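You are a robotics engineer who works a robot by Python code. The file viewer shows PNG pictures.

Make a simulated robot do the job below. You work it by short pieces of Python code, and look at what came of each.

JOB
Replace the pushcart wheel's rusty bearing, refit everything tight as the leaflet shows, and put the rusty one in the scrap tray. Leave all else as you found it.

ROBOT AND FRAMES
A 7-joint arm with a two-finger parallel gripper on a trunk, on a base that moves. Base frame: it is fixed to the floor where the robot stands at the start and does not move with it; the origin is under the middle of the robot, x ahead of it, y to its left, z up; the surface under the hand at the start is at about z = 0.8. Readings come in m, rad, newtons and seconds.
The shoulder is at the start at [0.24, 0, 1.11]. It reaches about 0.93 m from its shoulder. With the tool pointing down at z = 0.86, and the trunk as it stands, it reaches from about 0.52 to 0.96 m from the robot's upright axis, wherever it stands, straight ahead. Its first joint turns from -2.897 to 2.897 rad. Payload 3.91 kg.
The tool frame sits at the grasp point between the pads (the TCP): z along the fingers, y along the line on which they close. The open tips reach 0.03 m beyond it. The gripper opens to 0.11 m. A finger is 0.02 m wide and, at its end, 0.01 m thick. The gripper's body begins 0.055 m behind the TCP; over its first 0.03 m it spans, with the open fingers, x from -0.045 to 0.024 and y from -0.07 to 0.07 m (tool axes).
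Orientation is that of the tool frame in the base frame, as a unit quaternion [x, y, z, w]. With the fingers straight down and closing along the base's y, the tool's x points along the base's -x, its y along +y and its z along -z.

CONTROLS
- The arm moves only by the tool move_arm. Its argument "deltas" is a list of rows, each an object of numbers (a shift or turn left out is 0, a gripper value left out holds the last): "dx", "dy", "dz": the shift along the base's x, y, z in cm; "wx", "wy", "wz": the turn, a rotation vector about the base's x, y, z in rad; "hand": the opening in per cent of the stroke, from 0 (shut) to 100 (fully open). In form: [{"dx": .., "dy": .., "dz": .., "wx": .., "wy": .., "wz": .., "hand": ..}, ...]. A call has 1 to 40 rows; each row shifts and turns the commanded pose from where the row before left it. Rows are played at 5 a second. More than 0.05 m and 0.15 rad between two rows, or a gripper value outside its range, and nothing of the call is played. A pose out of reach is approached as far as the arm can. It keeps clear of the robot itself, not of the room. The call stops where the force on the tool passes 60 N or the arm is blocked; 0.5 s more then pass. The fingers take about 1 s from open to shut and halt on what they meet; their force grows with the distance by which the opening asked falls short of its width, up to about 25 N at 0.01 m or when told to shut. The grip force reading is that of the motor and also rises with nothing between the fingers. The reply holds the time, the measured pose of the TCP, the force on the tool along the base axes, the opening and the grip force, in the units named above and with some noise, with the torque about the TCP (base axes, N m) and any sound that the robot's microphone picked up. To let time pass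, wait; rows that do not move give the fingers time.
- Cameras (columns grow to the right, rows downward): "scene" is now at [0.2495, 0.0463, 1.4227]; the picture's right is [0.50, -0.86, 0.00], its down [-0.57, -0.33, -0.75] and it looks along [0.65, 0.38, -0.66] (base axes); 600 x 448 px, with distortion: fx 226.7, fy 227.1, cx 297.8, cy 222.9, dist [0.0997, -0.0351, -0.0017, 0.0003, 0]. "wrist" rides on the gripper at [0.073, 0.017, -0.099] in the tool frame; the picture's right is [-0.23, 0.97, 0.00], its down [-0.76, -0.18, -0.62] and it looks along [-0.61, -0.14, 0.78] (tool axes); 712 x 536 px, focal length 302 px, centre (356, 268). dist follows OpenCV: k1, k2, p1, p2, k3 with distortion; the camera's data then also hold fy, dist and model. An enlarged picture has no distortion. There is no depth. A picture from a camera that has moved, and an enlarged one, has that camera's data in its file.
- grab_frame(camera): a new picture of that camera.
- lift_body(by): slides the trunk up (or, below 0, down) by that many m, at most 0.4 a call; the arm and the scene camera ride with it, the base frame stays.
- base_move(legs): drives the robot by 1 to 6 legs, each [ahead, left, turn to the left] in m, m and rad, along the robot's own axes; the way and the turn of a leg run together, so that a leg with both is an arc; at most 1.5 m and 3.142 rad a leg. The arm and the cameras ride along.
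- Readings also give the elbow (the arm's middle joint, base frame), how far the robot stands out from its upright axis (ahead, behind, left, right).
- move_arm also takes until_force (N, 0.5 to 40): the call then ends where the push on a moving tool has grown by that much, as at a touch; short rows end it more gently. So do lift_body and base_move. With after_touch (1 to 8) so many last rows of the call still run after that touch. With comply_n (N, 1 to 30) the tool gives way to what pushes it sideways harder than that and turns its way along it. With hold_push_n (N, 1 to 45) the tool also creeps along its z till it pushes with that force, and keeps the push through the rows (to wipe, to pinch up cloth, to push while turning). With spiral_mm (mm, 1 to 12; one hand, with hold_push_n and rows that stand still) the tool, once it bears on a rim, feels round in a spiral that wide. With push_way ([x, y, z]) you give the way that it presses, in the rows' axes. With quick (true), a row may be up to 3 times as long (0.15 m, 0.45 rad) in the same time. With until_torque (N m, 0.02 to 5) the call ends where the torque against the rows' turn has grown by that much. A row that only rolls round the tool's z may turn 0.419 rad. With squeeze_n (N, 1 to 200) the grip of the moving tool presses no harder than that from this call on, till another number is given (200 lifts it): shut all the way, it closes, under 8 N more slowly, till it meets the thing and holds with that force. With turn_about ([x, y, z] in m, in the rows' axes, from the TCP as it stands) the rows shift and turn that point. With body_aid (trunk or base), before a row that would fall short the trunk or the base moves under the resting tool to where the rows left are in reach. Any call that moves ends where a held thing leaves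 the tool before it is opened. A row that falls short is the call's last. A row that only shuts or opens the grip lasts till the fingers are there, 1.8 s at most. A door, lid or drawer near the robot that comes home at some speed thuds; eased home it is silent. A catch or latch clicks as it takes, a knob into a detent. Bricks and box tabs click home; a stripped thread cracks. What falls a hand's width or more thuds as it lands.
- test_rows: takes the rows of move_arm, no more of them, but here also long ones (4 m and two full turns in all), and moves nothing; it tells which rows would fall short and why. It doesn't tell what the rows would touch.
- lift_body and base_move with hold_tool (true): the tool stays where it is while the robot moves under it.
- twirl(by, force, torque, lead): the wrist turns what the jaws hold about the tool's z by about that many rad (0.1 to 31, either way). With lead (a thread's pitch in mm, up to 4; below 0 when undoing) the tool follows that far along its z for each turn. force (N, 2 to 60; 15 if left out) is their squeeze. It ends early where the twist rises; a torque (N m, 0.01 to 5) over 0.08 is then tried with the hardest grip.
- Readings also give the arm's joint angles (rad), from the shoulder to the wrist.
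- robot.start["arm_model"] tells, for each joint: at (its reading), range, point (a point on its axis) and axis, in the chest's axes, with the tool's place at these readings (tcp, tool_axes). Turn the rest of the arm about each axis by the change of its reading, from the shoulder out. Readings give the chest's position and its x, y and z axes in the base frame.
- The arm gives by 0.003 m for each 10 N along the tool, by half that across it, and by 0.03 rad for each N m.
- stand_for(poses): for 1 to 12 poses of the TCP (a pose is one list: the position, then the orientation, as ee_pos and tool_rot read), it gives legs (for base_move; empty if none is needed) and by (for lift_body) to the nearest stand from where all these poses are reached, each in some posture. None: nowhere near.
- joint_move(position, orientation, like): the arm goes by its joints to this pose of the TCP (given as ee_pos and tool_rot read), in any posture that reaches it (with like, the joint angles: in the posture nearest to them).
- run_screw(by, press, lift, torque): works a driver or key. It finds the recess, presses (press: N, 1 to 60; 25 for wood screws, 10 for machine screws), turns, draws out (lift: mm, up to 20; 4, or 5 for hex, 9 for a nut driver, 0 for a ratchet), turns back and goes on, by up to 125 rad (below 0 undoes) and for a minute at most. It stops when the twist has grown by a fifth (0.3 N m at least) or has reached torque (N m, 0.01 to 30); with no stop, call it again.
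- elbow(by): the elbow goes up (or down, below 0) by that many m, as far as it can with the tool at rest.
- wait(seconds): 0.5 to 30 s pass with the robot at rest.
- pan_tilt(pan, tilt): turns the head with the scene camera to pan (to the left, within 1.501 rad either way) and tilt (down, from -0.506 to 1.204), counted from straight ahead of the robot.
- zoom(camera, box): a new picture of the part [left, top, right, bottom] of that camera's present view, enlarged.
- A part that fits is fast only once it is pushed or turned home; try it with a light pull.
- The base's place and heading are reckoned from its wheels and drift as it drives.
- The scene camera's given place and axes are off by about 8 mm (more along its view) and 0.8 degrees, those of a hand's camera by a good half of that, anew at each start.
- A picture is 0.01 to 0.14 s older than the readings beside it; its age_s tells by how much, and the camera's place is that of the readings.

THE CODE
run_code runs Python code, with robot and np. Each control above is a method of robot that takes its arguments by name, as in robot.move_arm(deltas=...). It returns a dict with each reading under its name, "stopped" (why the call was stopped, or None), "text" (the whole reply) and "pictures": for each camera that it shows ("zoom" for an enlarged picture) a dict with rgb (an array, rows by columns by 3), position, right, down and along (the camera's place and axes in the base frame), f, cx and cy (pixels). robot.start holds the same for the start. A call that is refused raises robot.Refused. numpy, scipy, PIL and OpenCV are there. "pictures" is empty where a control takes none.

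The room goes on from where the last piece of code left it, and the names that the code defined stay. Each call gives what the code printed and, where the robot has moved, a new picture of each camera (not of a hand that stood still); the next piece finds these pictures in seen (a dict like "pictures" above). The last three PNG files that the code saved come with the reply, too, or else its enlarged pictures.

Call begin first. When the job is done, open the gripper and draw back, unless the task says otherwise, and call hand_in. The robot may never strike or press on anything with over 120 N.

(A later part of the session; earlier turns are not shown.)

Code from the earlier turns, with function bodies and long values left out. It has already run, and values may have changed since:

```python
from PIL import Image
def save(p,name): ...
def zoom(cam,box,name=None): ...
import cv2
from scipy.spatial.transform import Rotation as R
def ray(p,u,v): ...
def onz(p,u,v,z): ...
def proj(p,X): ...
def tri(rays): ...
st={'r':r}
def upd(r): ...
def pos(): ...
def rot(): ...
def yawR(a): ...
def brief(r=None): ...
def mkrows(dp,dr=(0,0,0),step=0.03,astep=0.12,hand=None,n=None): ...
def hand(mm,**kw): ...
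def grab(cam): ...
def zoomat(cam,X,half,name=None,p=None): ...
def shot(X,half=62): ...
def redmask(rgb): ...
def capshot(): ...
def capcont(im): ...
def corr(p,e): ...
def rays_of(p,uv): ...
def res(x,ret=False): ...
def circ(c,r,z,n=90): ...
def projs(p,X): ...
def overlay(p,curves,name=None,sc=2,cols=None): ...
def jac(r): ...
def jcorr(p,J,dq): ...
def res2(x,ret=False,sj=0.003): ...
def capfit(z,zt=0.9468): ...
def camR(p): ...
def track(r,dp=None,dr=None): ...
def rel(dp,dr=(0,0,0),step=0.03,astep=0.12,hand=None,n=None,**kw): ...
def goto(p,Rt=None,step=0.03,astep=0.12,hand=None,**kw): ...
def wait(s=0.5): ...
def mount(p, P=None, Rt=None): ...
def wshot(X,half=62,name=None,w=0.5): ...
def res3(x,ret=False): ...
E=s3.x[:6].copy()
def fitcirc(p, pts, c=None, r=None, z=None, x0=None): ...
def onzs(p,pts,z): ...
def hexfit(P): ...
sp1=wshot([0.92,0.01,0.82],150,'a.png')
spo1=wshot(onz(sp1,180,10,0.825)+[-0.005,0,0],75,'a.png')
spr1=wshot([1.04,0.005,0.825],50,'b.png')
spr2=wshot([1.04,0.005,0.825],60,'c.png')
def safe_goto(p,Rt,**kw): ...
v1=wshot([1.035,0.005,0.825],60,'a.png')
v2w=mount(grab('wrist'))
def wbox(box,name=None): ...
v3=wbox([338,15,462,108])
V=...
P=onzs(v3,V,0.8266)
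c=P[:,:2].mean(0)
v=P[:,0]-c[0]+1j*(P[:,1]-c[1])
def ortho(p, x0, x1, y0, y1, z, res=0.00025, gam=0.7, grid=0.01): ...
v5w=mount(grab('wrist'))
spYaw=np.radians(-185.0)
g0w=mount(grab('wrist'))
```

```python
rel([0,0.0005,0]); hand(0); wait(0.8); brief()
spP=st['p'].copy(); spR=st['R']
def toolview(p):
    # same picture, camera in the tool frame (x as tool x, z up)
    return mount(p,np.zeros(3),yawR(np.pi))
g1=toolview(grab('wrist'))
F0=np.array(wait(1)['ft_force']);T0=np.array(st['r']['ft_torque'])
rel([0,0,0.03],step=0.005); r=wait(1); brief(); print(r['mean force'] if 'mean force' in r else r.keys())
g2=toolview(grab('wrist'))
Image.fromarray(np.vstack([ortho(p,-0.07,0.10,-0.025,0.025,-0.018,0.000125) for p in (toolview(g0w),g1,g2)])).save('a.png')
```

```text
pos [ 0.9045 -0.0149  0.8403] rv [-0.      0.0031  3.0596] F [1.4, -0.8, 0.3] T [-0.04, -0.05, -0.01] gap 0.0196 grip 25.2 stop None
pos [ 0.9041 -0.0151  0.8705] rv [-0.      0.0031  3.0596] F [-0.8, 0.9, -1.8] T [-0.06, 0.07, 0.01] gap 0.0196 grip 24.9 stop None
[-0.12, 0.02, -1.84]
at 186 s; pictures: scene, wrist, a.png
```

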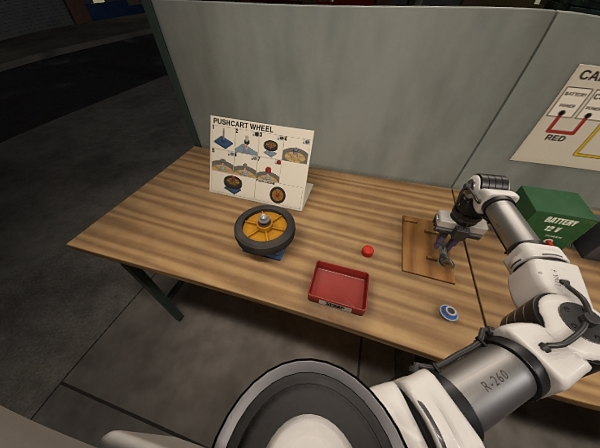

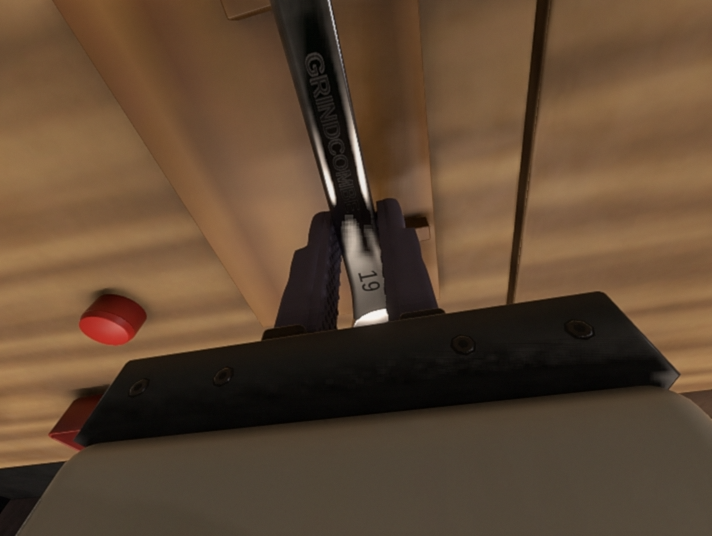

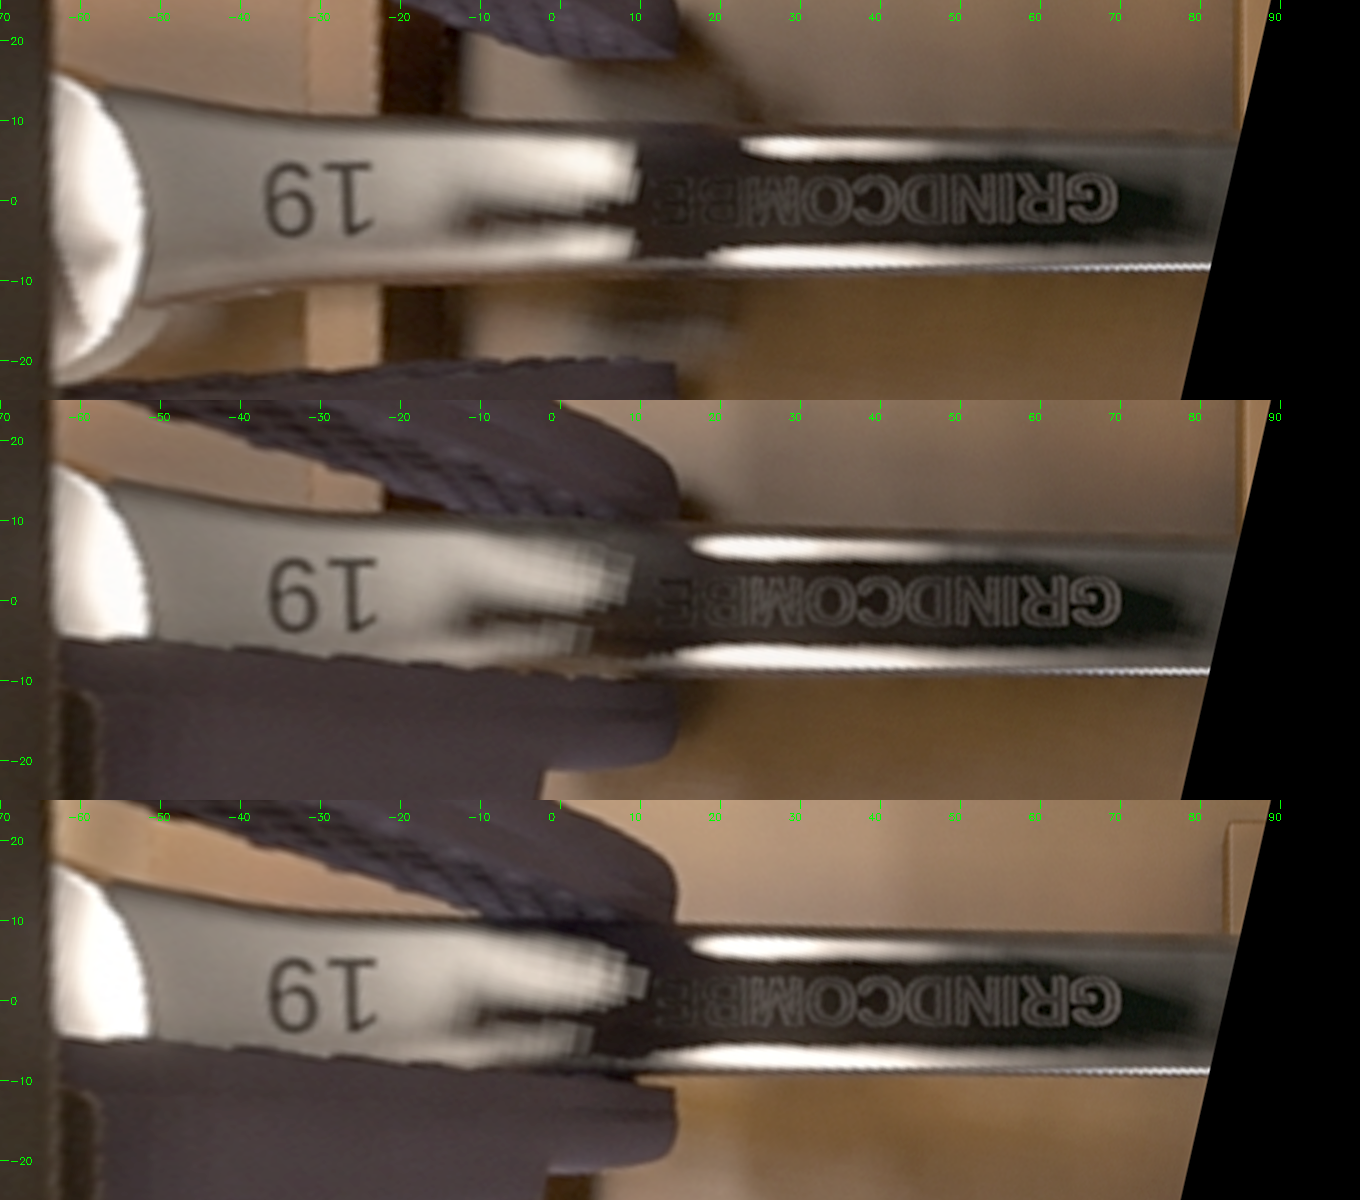

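```python
RING=np.array([0.135,0.0005,0.0275])  # ring's underside centre in the tool frame
def ringpose(c,phi,zb):
    Rt=yawR(np.radians(phi)-np.pi); return np.array([c[0],c[1],zb])-Rt.apply(RING),Rt
def ringnow(): return st['p']+st['R'].apply(RING)
print(ringnow())
AX=np.array([0.8217,0.5445])
goto([0.90,-0.015,1.02],st['R'])
P,Rt=ringpose(AX,86.5,0.99); safe_goto(P,Rt); 
P,Rt=ringpose(AX,86.5,0.950); goto(P,Rt,step=0.01); wait(); brief(); print(ringnow())
sc=grab('scene'); uN=proj(sc,[*AX,0.94]); print(uN)
def sshot(name='a.png',half=17,cen=None,g=0.8):
    u,v=cen if cen is not None else SC
    z=zoom('scene',[int(u-half),int(v-half*.75),int(u+half),int(v+half*.75)])
    if name: Image.fromarray((255*(z['rgb']/255.)**g).astype(np.uint8)).resize((1200,896),Image.BICUBIC).save(name)
    return z
SC=(264,214)
s_a=sshot()
```

```text
[ 1.0391 -0.0274  0.8437]
pos [0.8127 0.4099 0.9776] rv [ 0.0045  0.0022 -1.6358] F [0.0, -0.6, -1.5] T [-0.04, -0.04, -0.01] gap 0.0196 grip 24.9 stop None
[0.8219 0.5446 0.9501]
[266.7859 213.8703]
at 192 s; pictures: scene, wrist, a.png
```

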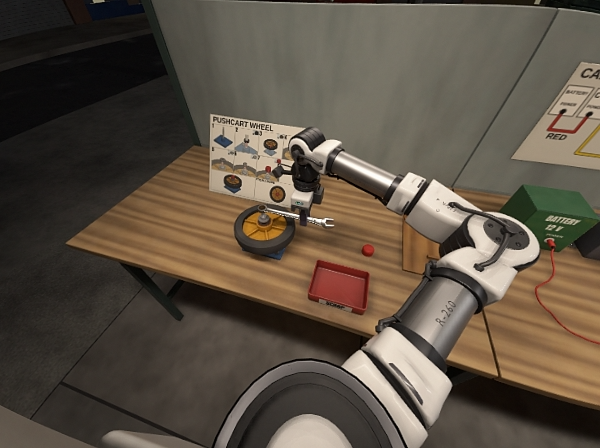

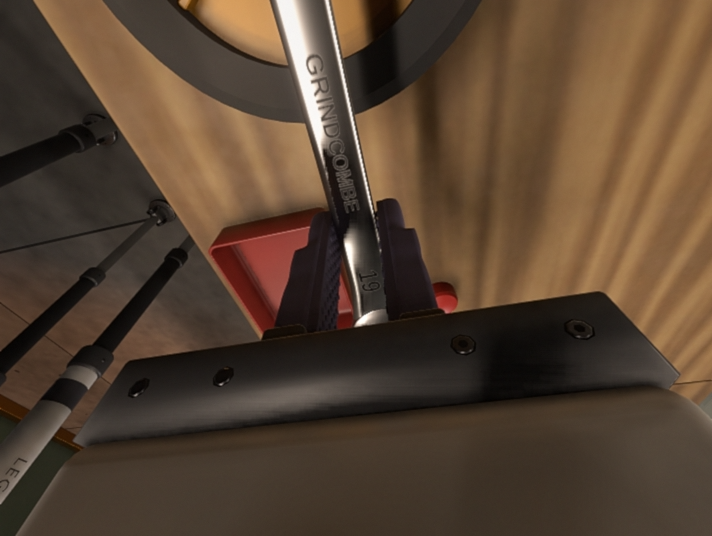

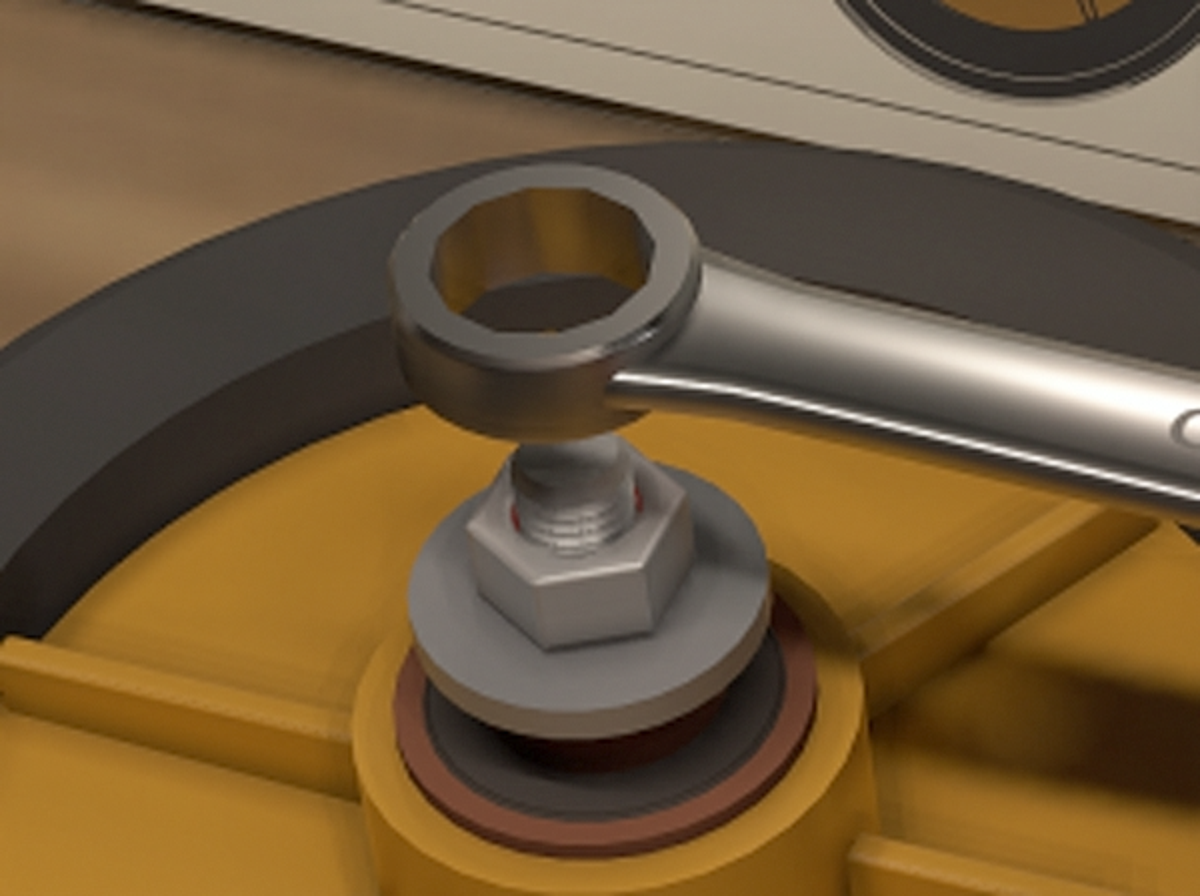

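```python
def relxy(z,ref_px,ref_X,px,zz,sc=2):
    # place of px at height zz, with the camera shifted so that ref_px falls on ref_X
    a=onzs(z,np.array(ref_px,float).reshape(-1,2)/sc,ref_X[2]).mean(0)
    return onzs(z,np.array(px,float).reshape(-1,2)/sc,zz)+(np.array(ref_X)-a)
nutpx=[(467,528),(535,585),(645,567),(685,490),(617,435),(508,452)]
print(hexfit(relxy(s_a,nutpx,[*AX,.936],nutpx,.936)))
rp=[(433,253),(470,208),(530,187),(590,190),(637,215),(655,255),(647,287),(612,318),(555,333),(497,328),(448,305)]
Pn=relxy(s_a,nutpx,[*AX,.936],rp,.9626)
def circ2(P):
    A=np.c_[2*P[:,:2],np.ones(len(P))];s=np.linalg.lstsq(A,(P[:,:2]**2).sum(1),rcond=None)[0]
    return s[:2],np.sqrt(s[2]+s[:2]@s[:2])
print(circ2(Pn), AX)
print(circ2(relxy(s_a,nutpx,[*AX,.936],[(410,595),(440,525),(700,478),(768,570),(740,650),(660,700),(575,710),(470,680)],.9255)))
```

```text
(array([0.8217, 0.5445]), np.float64(0.010804658782361178), np.float64(-1.9151277527490385))
(array([0.8278, 0.5469]), np.float64(0.010582491968465974)) [0.8217 0.5445]
(array([0.8222, 0.5442]), np.float64(0.017559706806246796))
at 192 s; pictures: none, as the robot has not moved
```

```python
P,Rt=ringpose(AX,86.5,0.956); goto(P,Rt)
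def swing(c,phi0,phi1,zb,stepdeg=5,**kw):
    n=max(1,int(np.ceil(abs(phi1-phi0)/stepdeg)));rows=[];p0=st['p'].copy();Rp=st['R'];pp=p0
    for ph in np.linspace(phi0,phi1,n+1)[1:]:
        P,Rt=ringpose(c,ph,zb); rows+=mkrows(P-pp,(Rt*Rp.inv()).as_rotvec(),n=1);pp=P;Rp=Rt
    dr=(Rp*st['R'].inv()).as_rotvec()
    r=robot.move_arm(deltas=rows,**kw)
    if r['stopped']: print('STOP',r['stopped'])
    return track(r,pp-p0,dr)
wait();s_b=sshot(None); print(ringnow())
swing(AX,86.5,126.5,0.956); wait(); s_c=sshot(None); print(ringnow()); brief()
swing(AX,126.5,56.5,0.956); wait(); s_d=sshot(None); print(ringnow()); brief()
for n_,z in zip('abc',(s_b,s_c,s_d)): Image.fromarray((255*(z['rgb']/255.)**.8).astype(np.uint8)).resize((1200,896),Image.BICUBIC).save(n_+'.png')
```

```text
[0.8224 0.5445 0.9561]
[0.8217 0.5444 0.9555]
pos [0.9013 0.4354 0.9817] rv [ 0.     -0.0021 -0.9336] F [-0.3, 0.4, -1.0] T [-0.02, -0.03, 0.0] gap 0.0196 grip 24.6 stop None
[0.8212 0.5446 0.9564]
pos [0.7459 0.4323 0.9864] rv [-0.0098 -0.0024 -2.1588] F [0.6, -0.8, -0.8] T [-0.02, 0.04, 0.0] gap 0.0196 grip 25.0 stop None
at 199 s; pictures: scene, wrist, a.png, b.png, c.png
```

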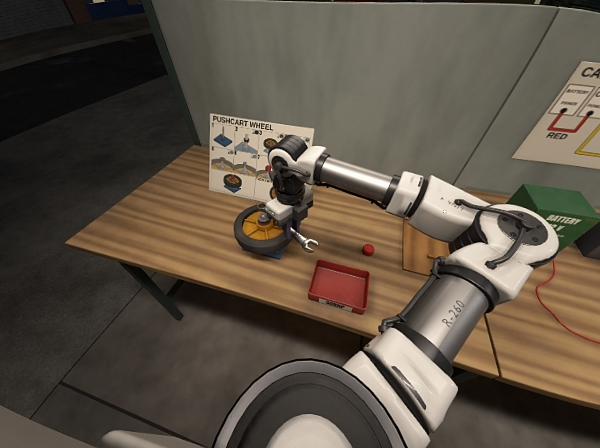

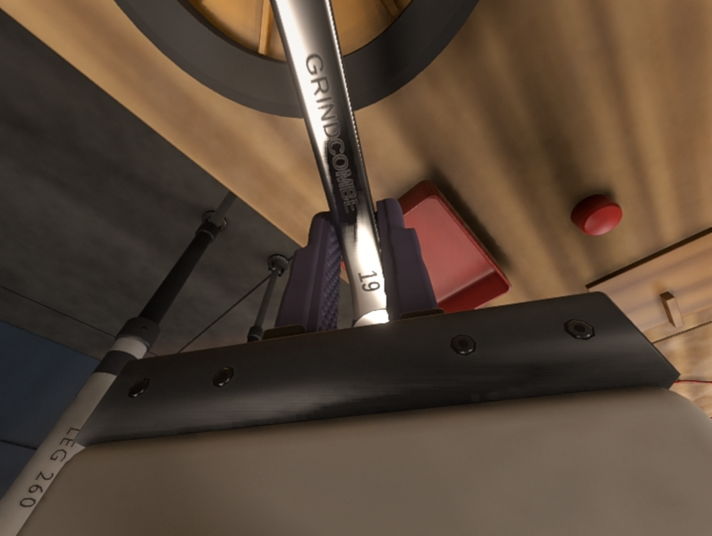

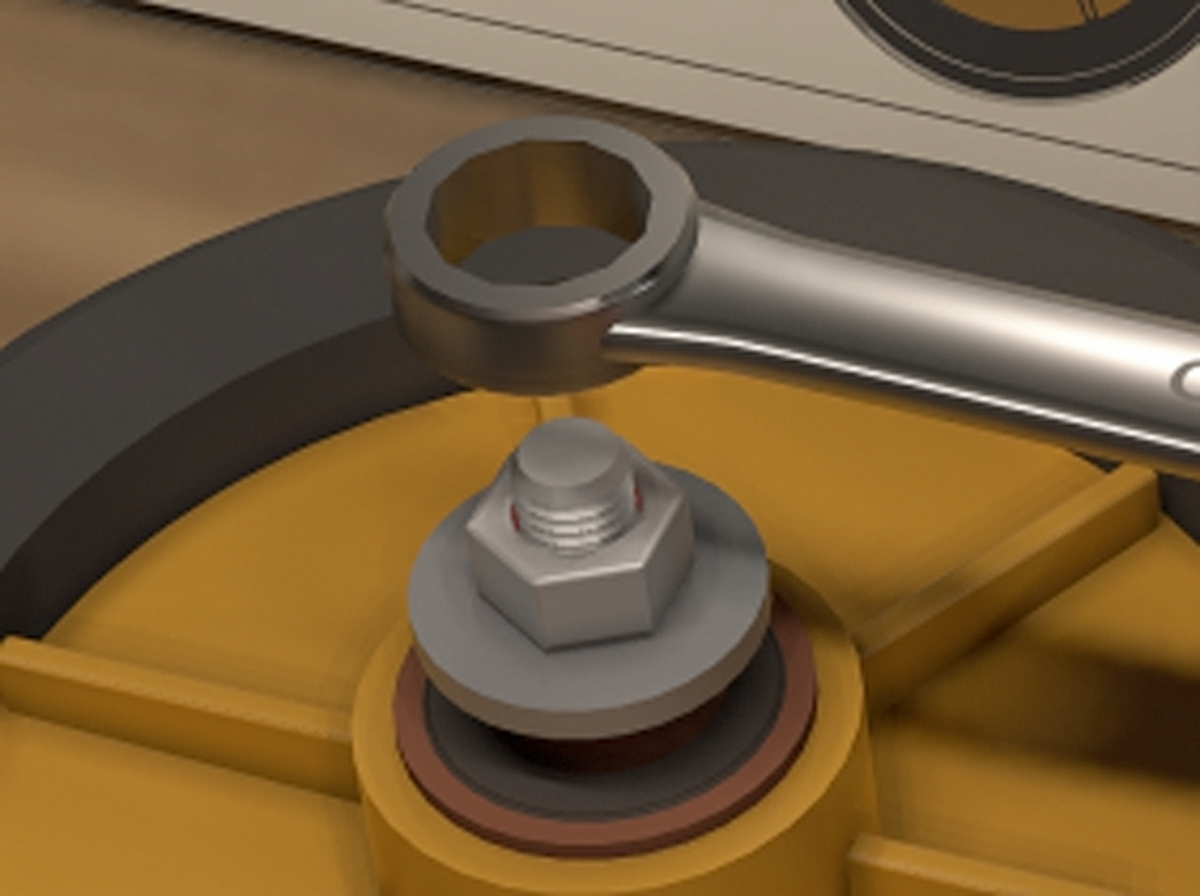

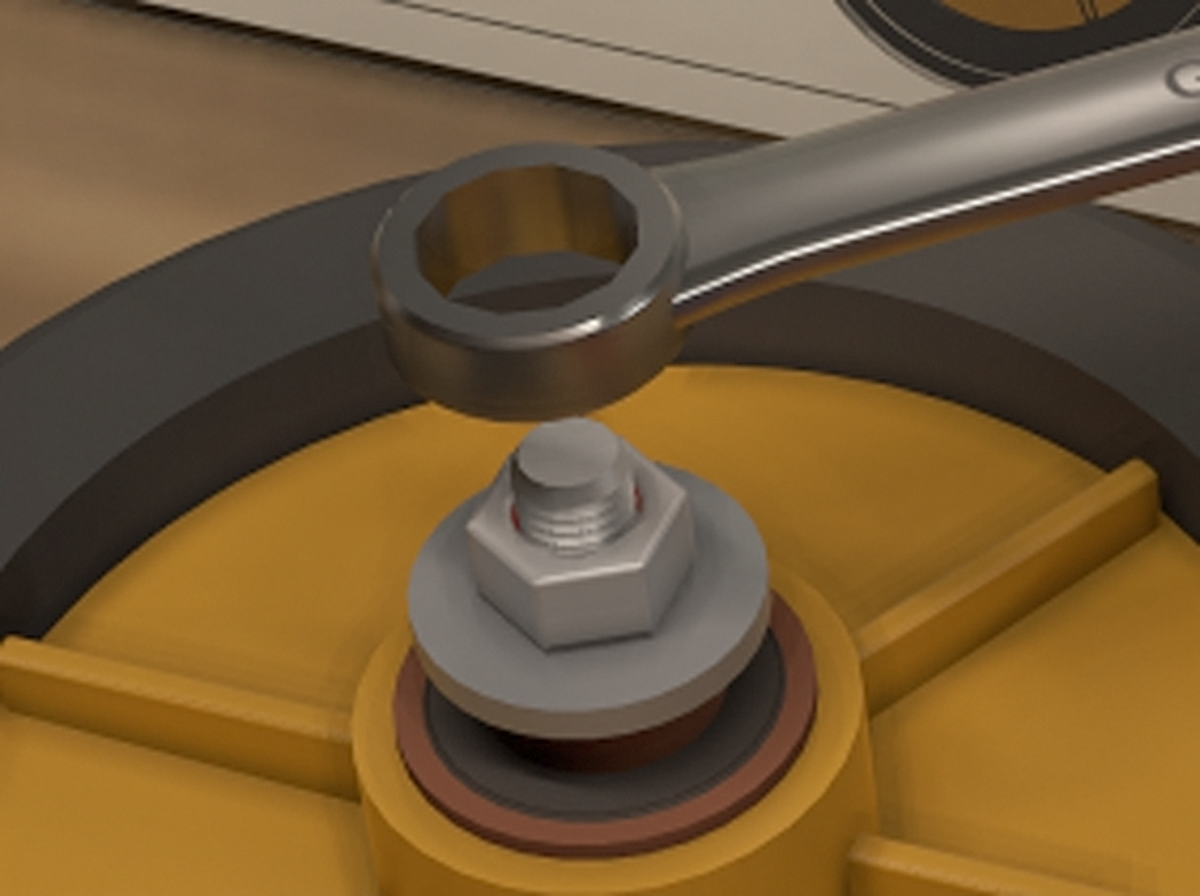

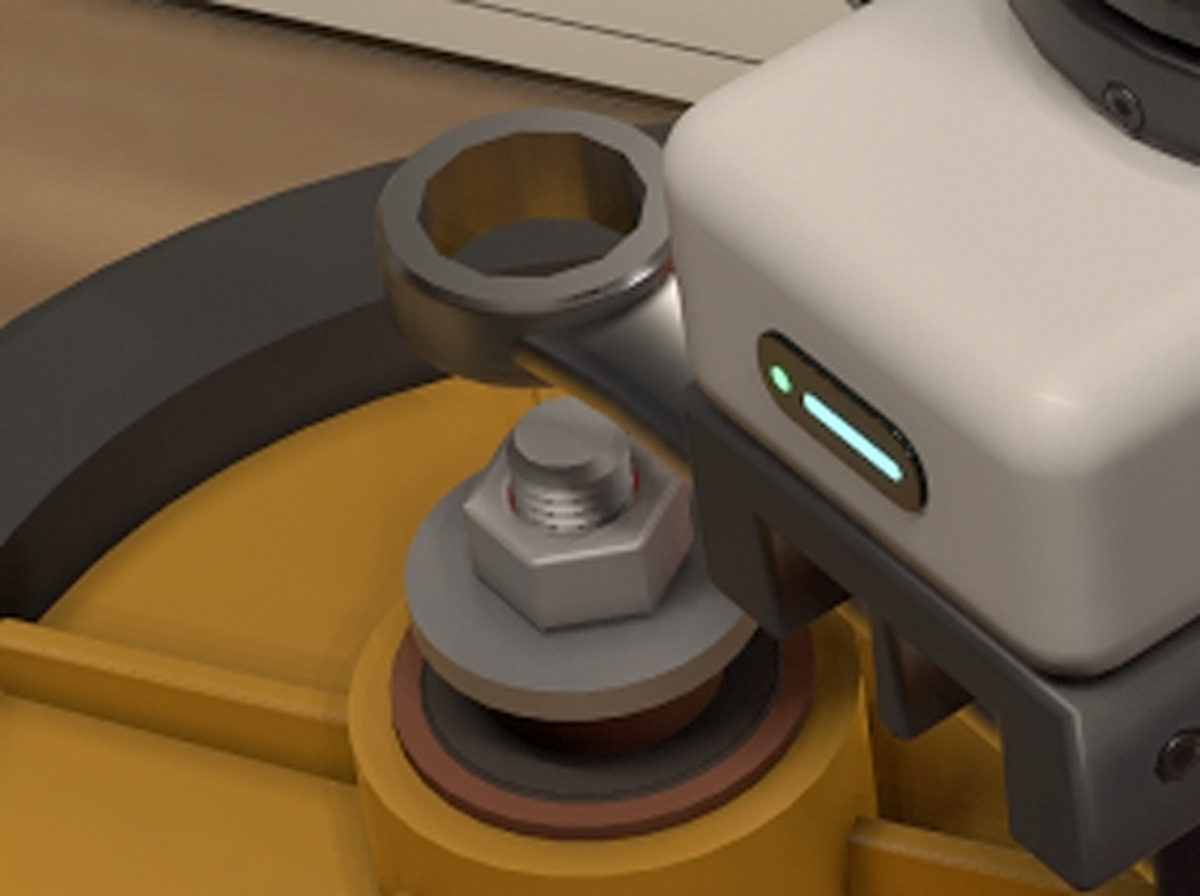

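```python
swing(AX,56.5,86.5,0.956)
RING=np.array([0.135,0.0005,0.0225])
P,Rt=ringpose(AX,86.5,0.947); goto(P,Rt); wait(); s_a=sshot('a.png'); brief()
P,Rt=ringpose(AX,86.5,0.939); goto(P,Rt,step=0.001,until_force=2.5); r=wait(1); s_b=sshot('b.png'); brief(); print(r['mean force'],ringnow())
```

```text
pos [0.814  0.4093 0.9714] rv [-0.0045  0.     -1.633 ] F [0.8, 0.2, -1.2] T [-0.04, -0.02, 0.01] gap 0.0196 grip 25.2 stop None
pos [0.8129 0.4103 0.9605] rv [-0.0045 -0.0022 -1.6345] F [0.1, -0.6, -1.8] T [-0.02, 0.01, -0.03] gap 0.0196 grip 24.5 stop None
[-0.1, -0.21, -1.65] [0.8219 0.5446 0.9386]
at 205 s; pictures: scene, wrist, a.png, b.png
```

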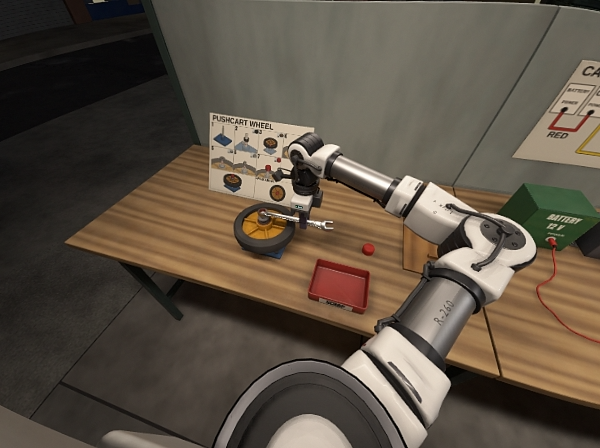

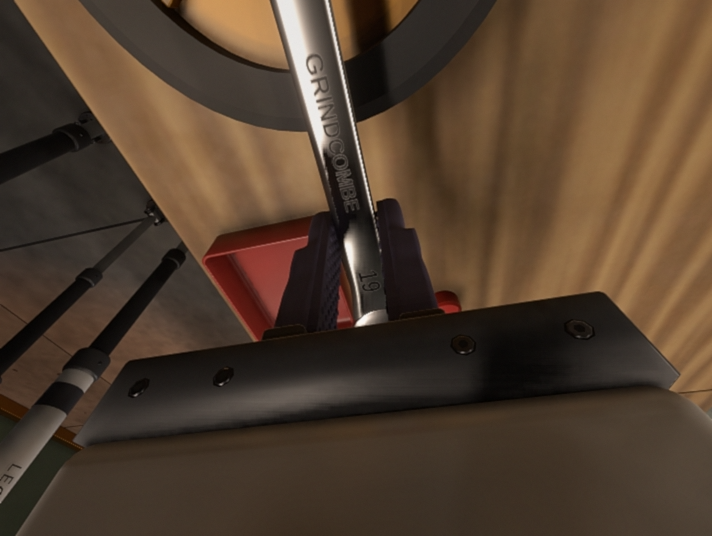

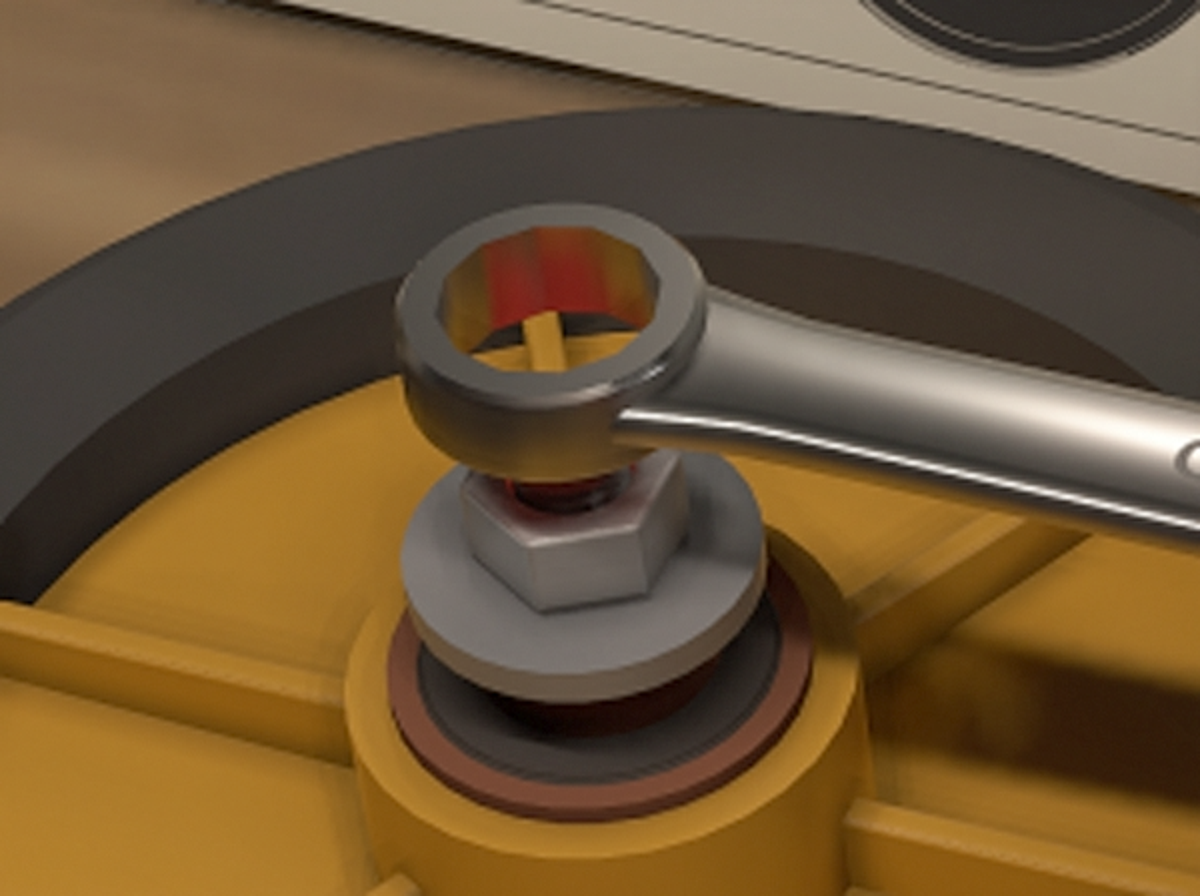

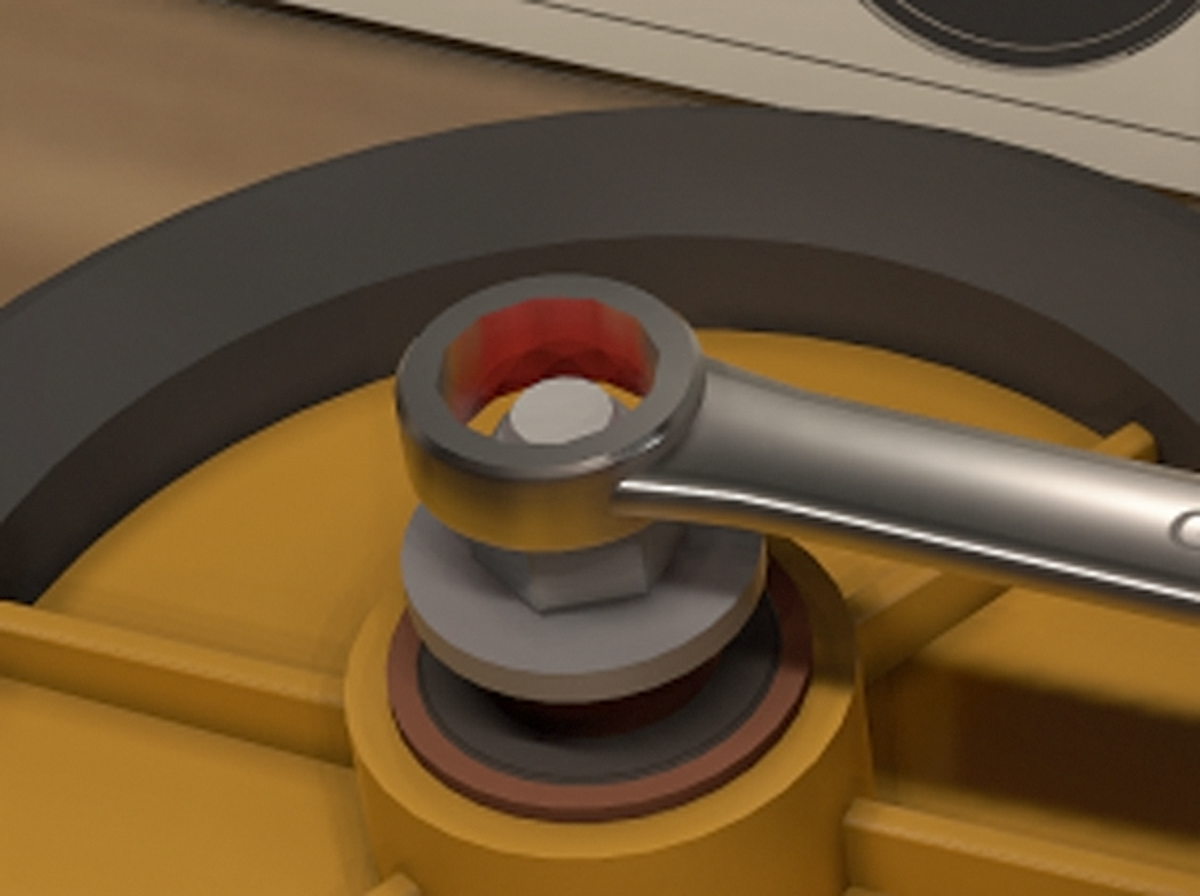

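```python
def ft(n=4):
    Fs=[];Ts=[]
    for i in range(n):
        r=wait(0.5);Fs.append(r['mean force']);Ts.append(r['ft_torque'])
    return np.mean(Fs,0),np.mean(Ts,0)
Fb,Tb=ft(5);print(Fb,Tb)
rel([0.0003,-0.0007,0])
for i in range(7):
    rel([0,0,-0.001]);F,T=ft(2);print(ringnow(),F-Fb,T-Tb)
    if (T-Tb)[0]>0.09: break
s_b=sshot('a.png')
```

```text
[ 0.078 -0.068 -1.544] [-0.042  0.002  0.   ]
[0.8222 0.5439 0.9376] [ 0.162  0.013 -0.226] [-0.003  0.003 -0.025]
[0.8222 0.5439 0.9366] [-0.293  0.293  0.709] [0.112 0.003 0.01 ]
at 211 s; pictures: scene, wrist, a.png
```

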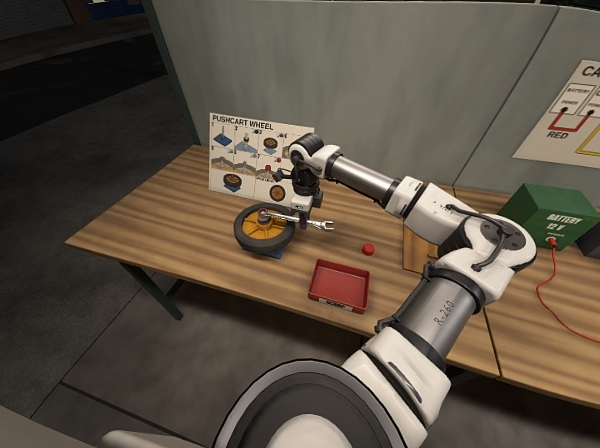

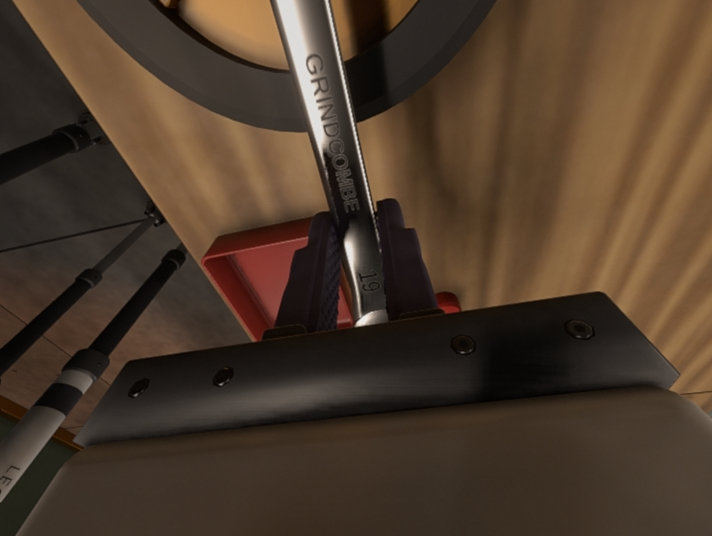

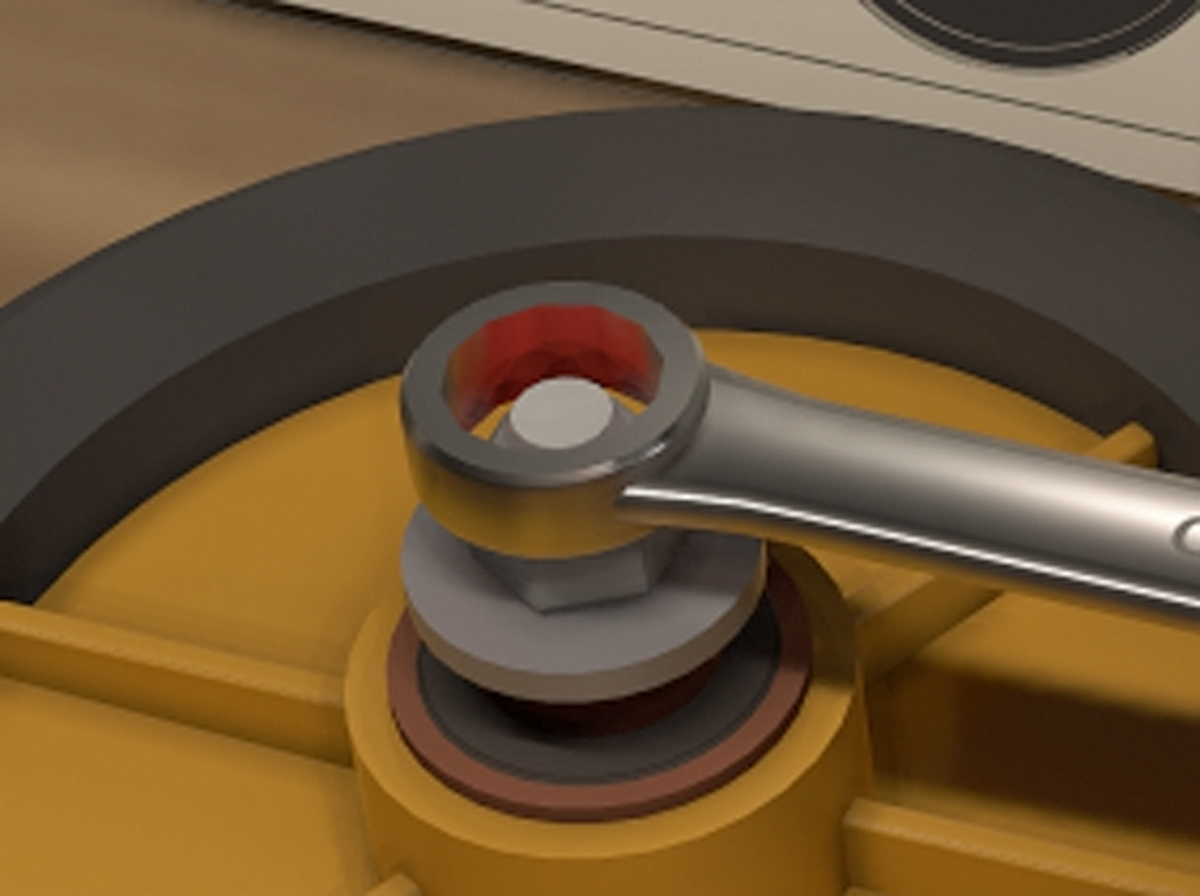

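```python
c0=ringnow().copy(); done=False
for dx,dy in [(0.4,-0.5),(0.9,-0.5),(0.6,-1.1),(0,-1.1),(-0.3,-0.5),(0.5,0.2),(1.3,0),(1.3,-1.0)]:
    t=c0+[dx/1000,dy/1000,0]; rel(t-ringnow()); F,T=ft(2); print(dx,dy,F-Fb,T-Tb)
    if (T-Tb)[0]<0.035: done=True;break
s_b=sshot('a.png')
```

```text
0.4 -0.5 [-0.108 -0.057  0.719] [ 0.102 -0.012  0.03 ]
0.9 -0.5 [-0.438  0.213  0.104] [ 0.067 -0.002 -0.005]
0.6 -1.1 [-0.093  0.048  0.739] [ 0.107 -0.042  0.025]
0 -1.1 [0.097 0.188 0.419] [ 0.117 -0.002 -0.01 ]
-0.3 -0.5 [-0.043  0.013 -0.071] [ 0.012  0.008 -0.01 ]
at 218 s; pictures: scene, wrist, a.png
```

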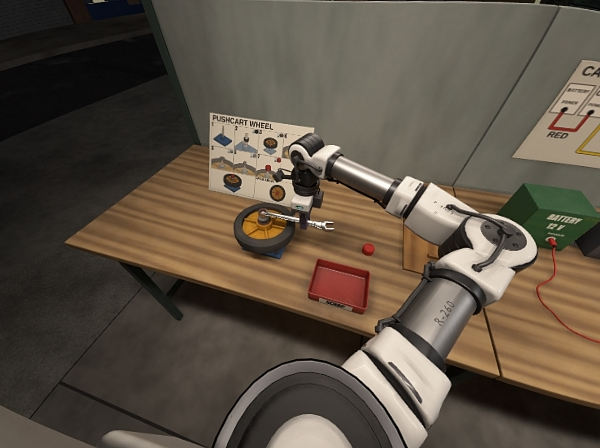

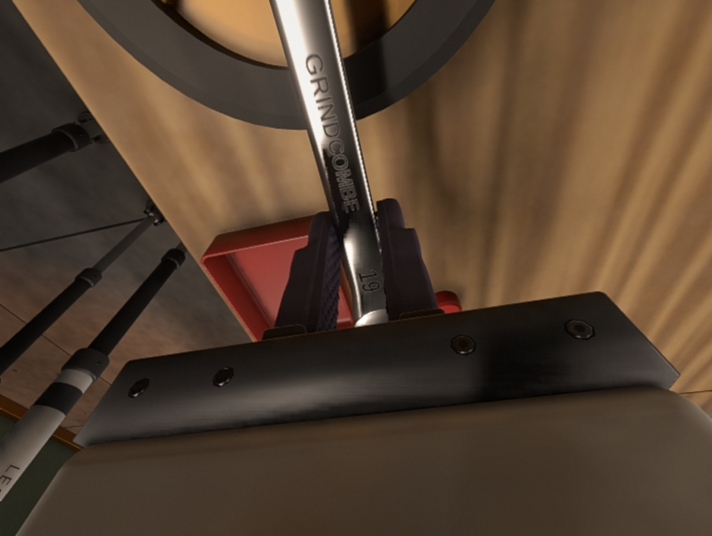

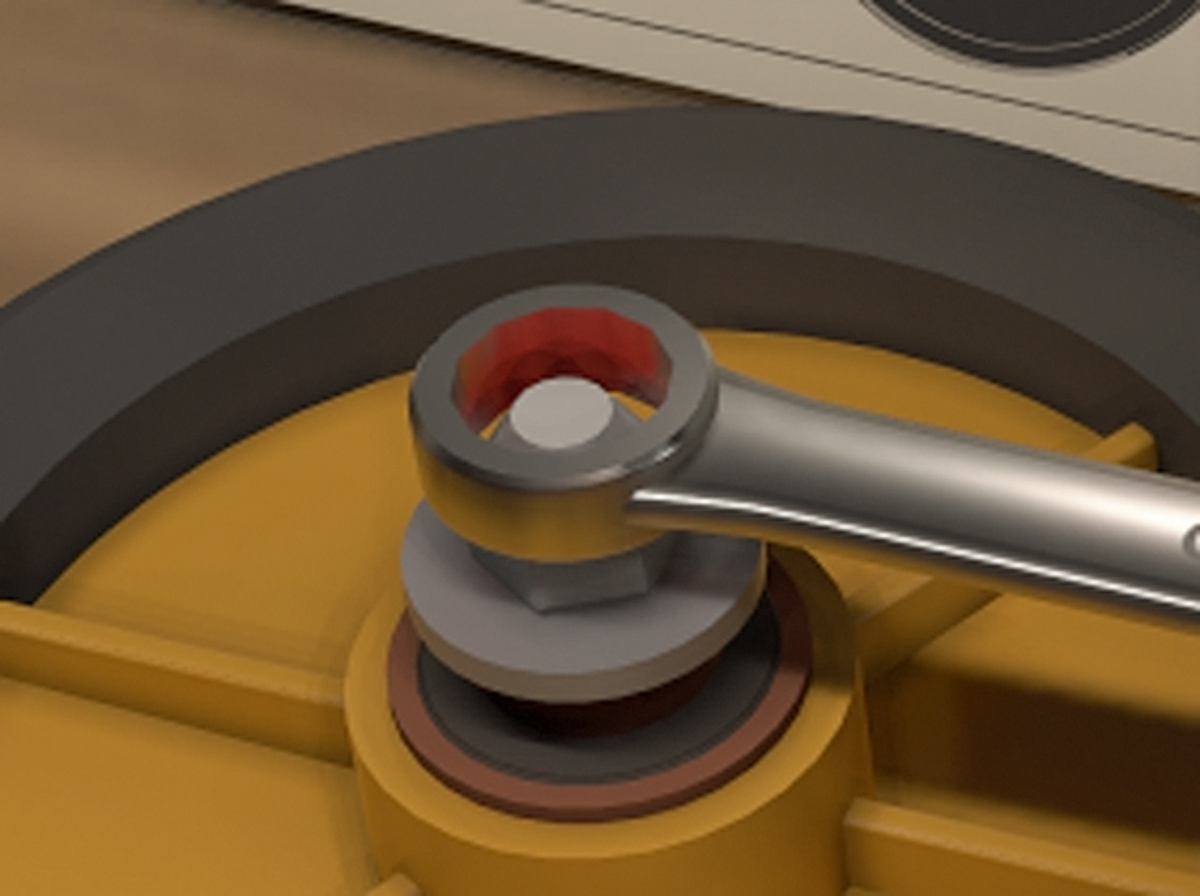

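```python
for i in range(12):
    rel([0,0,-0.001]);F,T=ft(2);print(ringnow(),F-Fb,T-Tb)
    if (T-Tb)[0]>0.15: break
s_b=sshot('a.png')
```

```text
[0.8219 0.5434 0.9356] [-0.198 -0.252  0.674] [0.102 0.003 0.03 ]
[0.8219 0.5434 0.9346] [ 0.312 -0.067  0.764] [ 0.117 -0.002 -0.035]
[0.8219 0.5434 0.9336] [ 0.097 -0.622  0.669] [ 0.107 -0.002  0.01 ]
[0.8219 0.5434 0.9326] [-0.008  0.213  0.739] [ 0.072 -0.012 -0.02 ]
[0.8219 0.5434 0.9316] [-0.503  0.148  0.369] [ 0.092 -0.002  0.005]
[0.8219 0.5434 0.9306] [-0.123 -0.127  0.639] [0.087 0.003 0.01 ]
[0.8219 0.5434 0.9296] [ 0.027 -0.662  0.229] [ 0.042 -0.007 -0.045]
[0.8219 0.5434 0.9286] [ 0.337 -0.267  0.834] [ 0.087 -0.017 -0.05 ]
[0.8219 0.5434 0.9276] [ 0.387 -0.197  0.879] [ 0.097 -0.037 -0.06 ]
[0.8219 0.5434 0.9266] [-0.178 -0.772  0.594] [0.087 0.008 0.005]
[0.8219 0.5434 0.9256] [-0.558 -0.387  0.564] [0.097 0.018 0.005]
[0.8219 0.5434 0.9246] [-0.078 -0.507  0.679] [ 0.112 -0.012 -0.01 ]
at 236 s; pictures: scene, wrist, a.png
```

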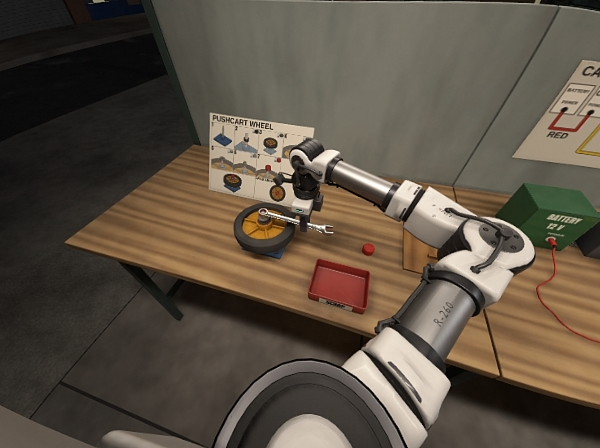

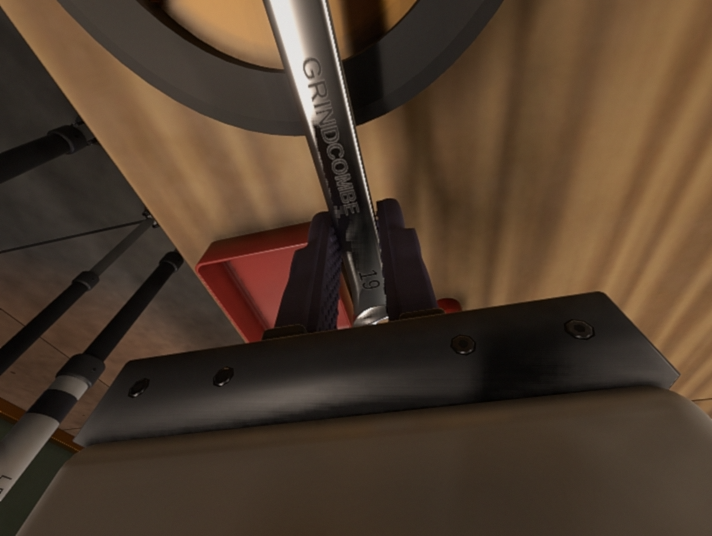

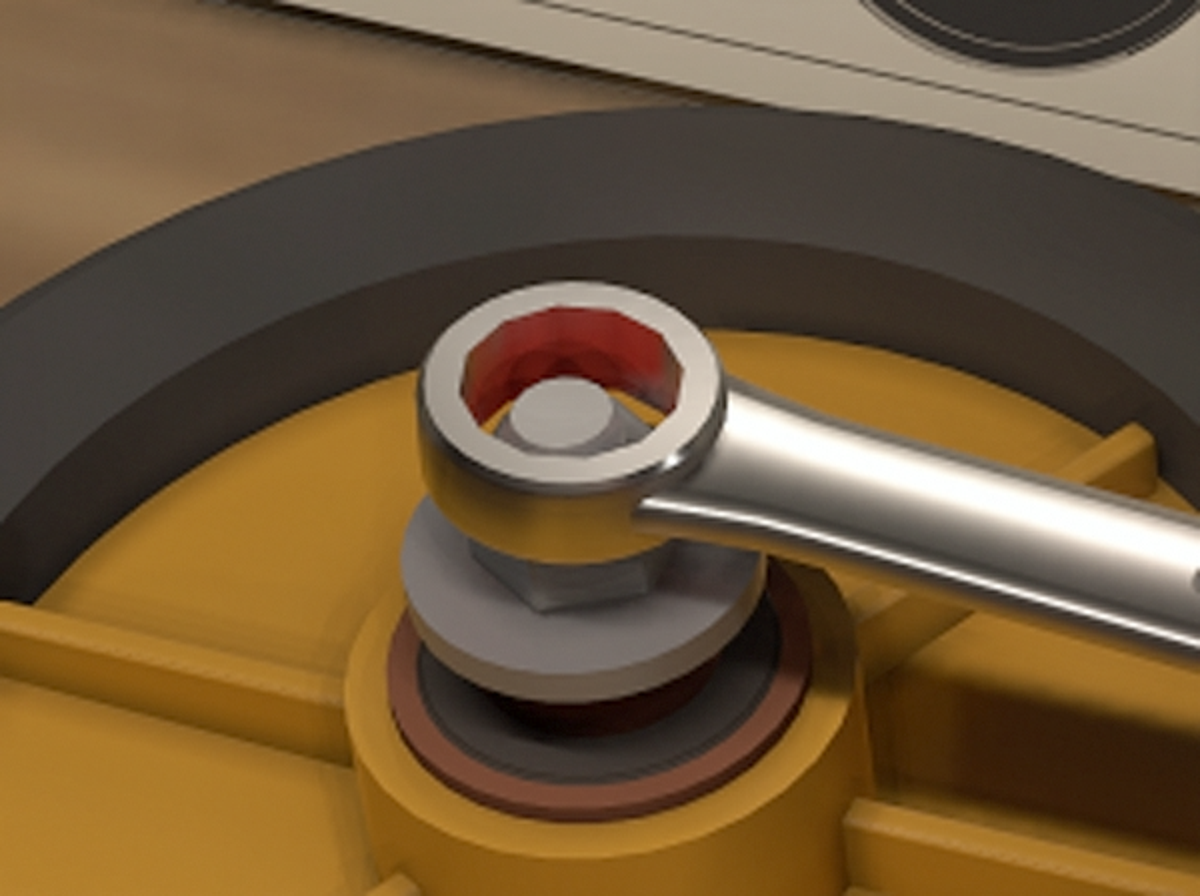

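```python
rel([0,0,0.014],step=0.004); wait()
g3=toolview(grab('wrist'))
def ortho_t(p,th,dz=0,dx=0,res=0.000125):
    # view of the handle's top face, pitched (ring up) by th about the grip's centre
    q=dict(p);Rm=R.from_rotvec([0,th,0]).as_matrix();c=np.array([0,0,-0.021])
    q['position']=Rm@(p['position']-c-[dx,0,dz])+c
    for k in('right','down','along'):q[k]=Rm@p[k]
    return ortho(q,-0.06,0.09,-0.014,0.014,-0.018,res)
Image.fromarray(np.vstack([ortho_t(toolview(g0w),0),ortho_t(g2,0)]+[ortho_t(g3,np.radians(a)) for a in (4,5.5,7)])).save('a.png')
z=zoom('scene',[245,190,345,265],'b.png');s_w=z
```

```text
at 237 s; pictures: scene, wrist, a.png, b.png
```

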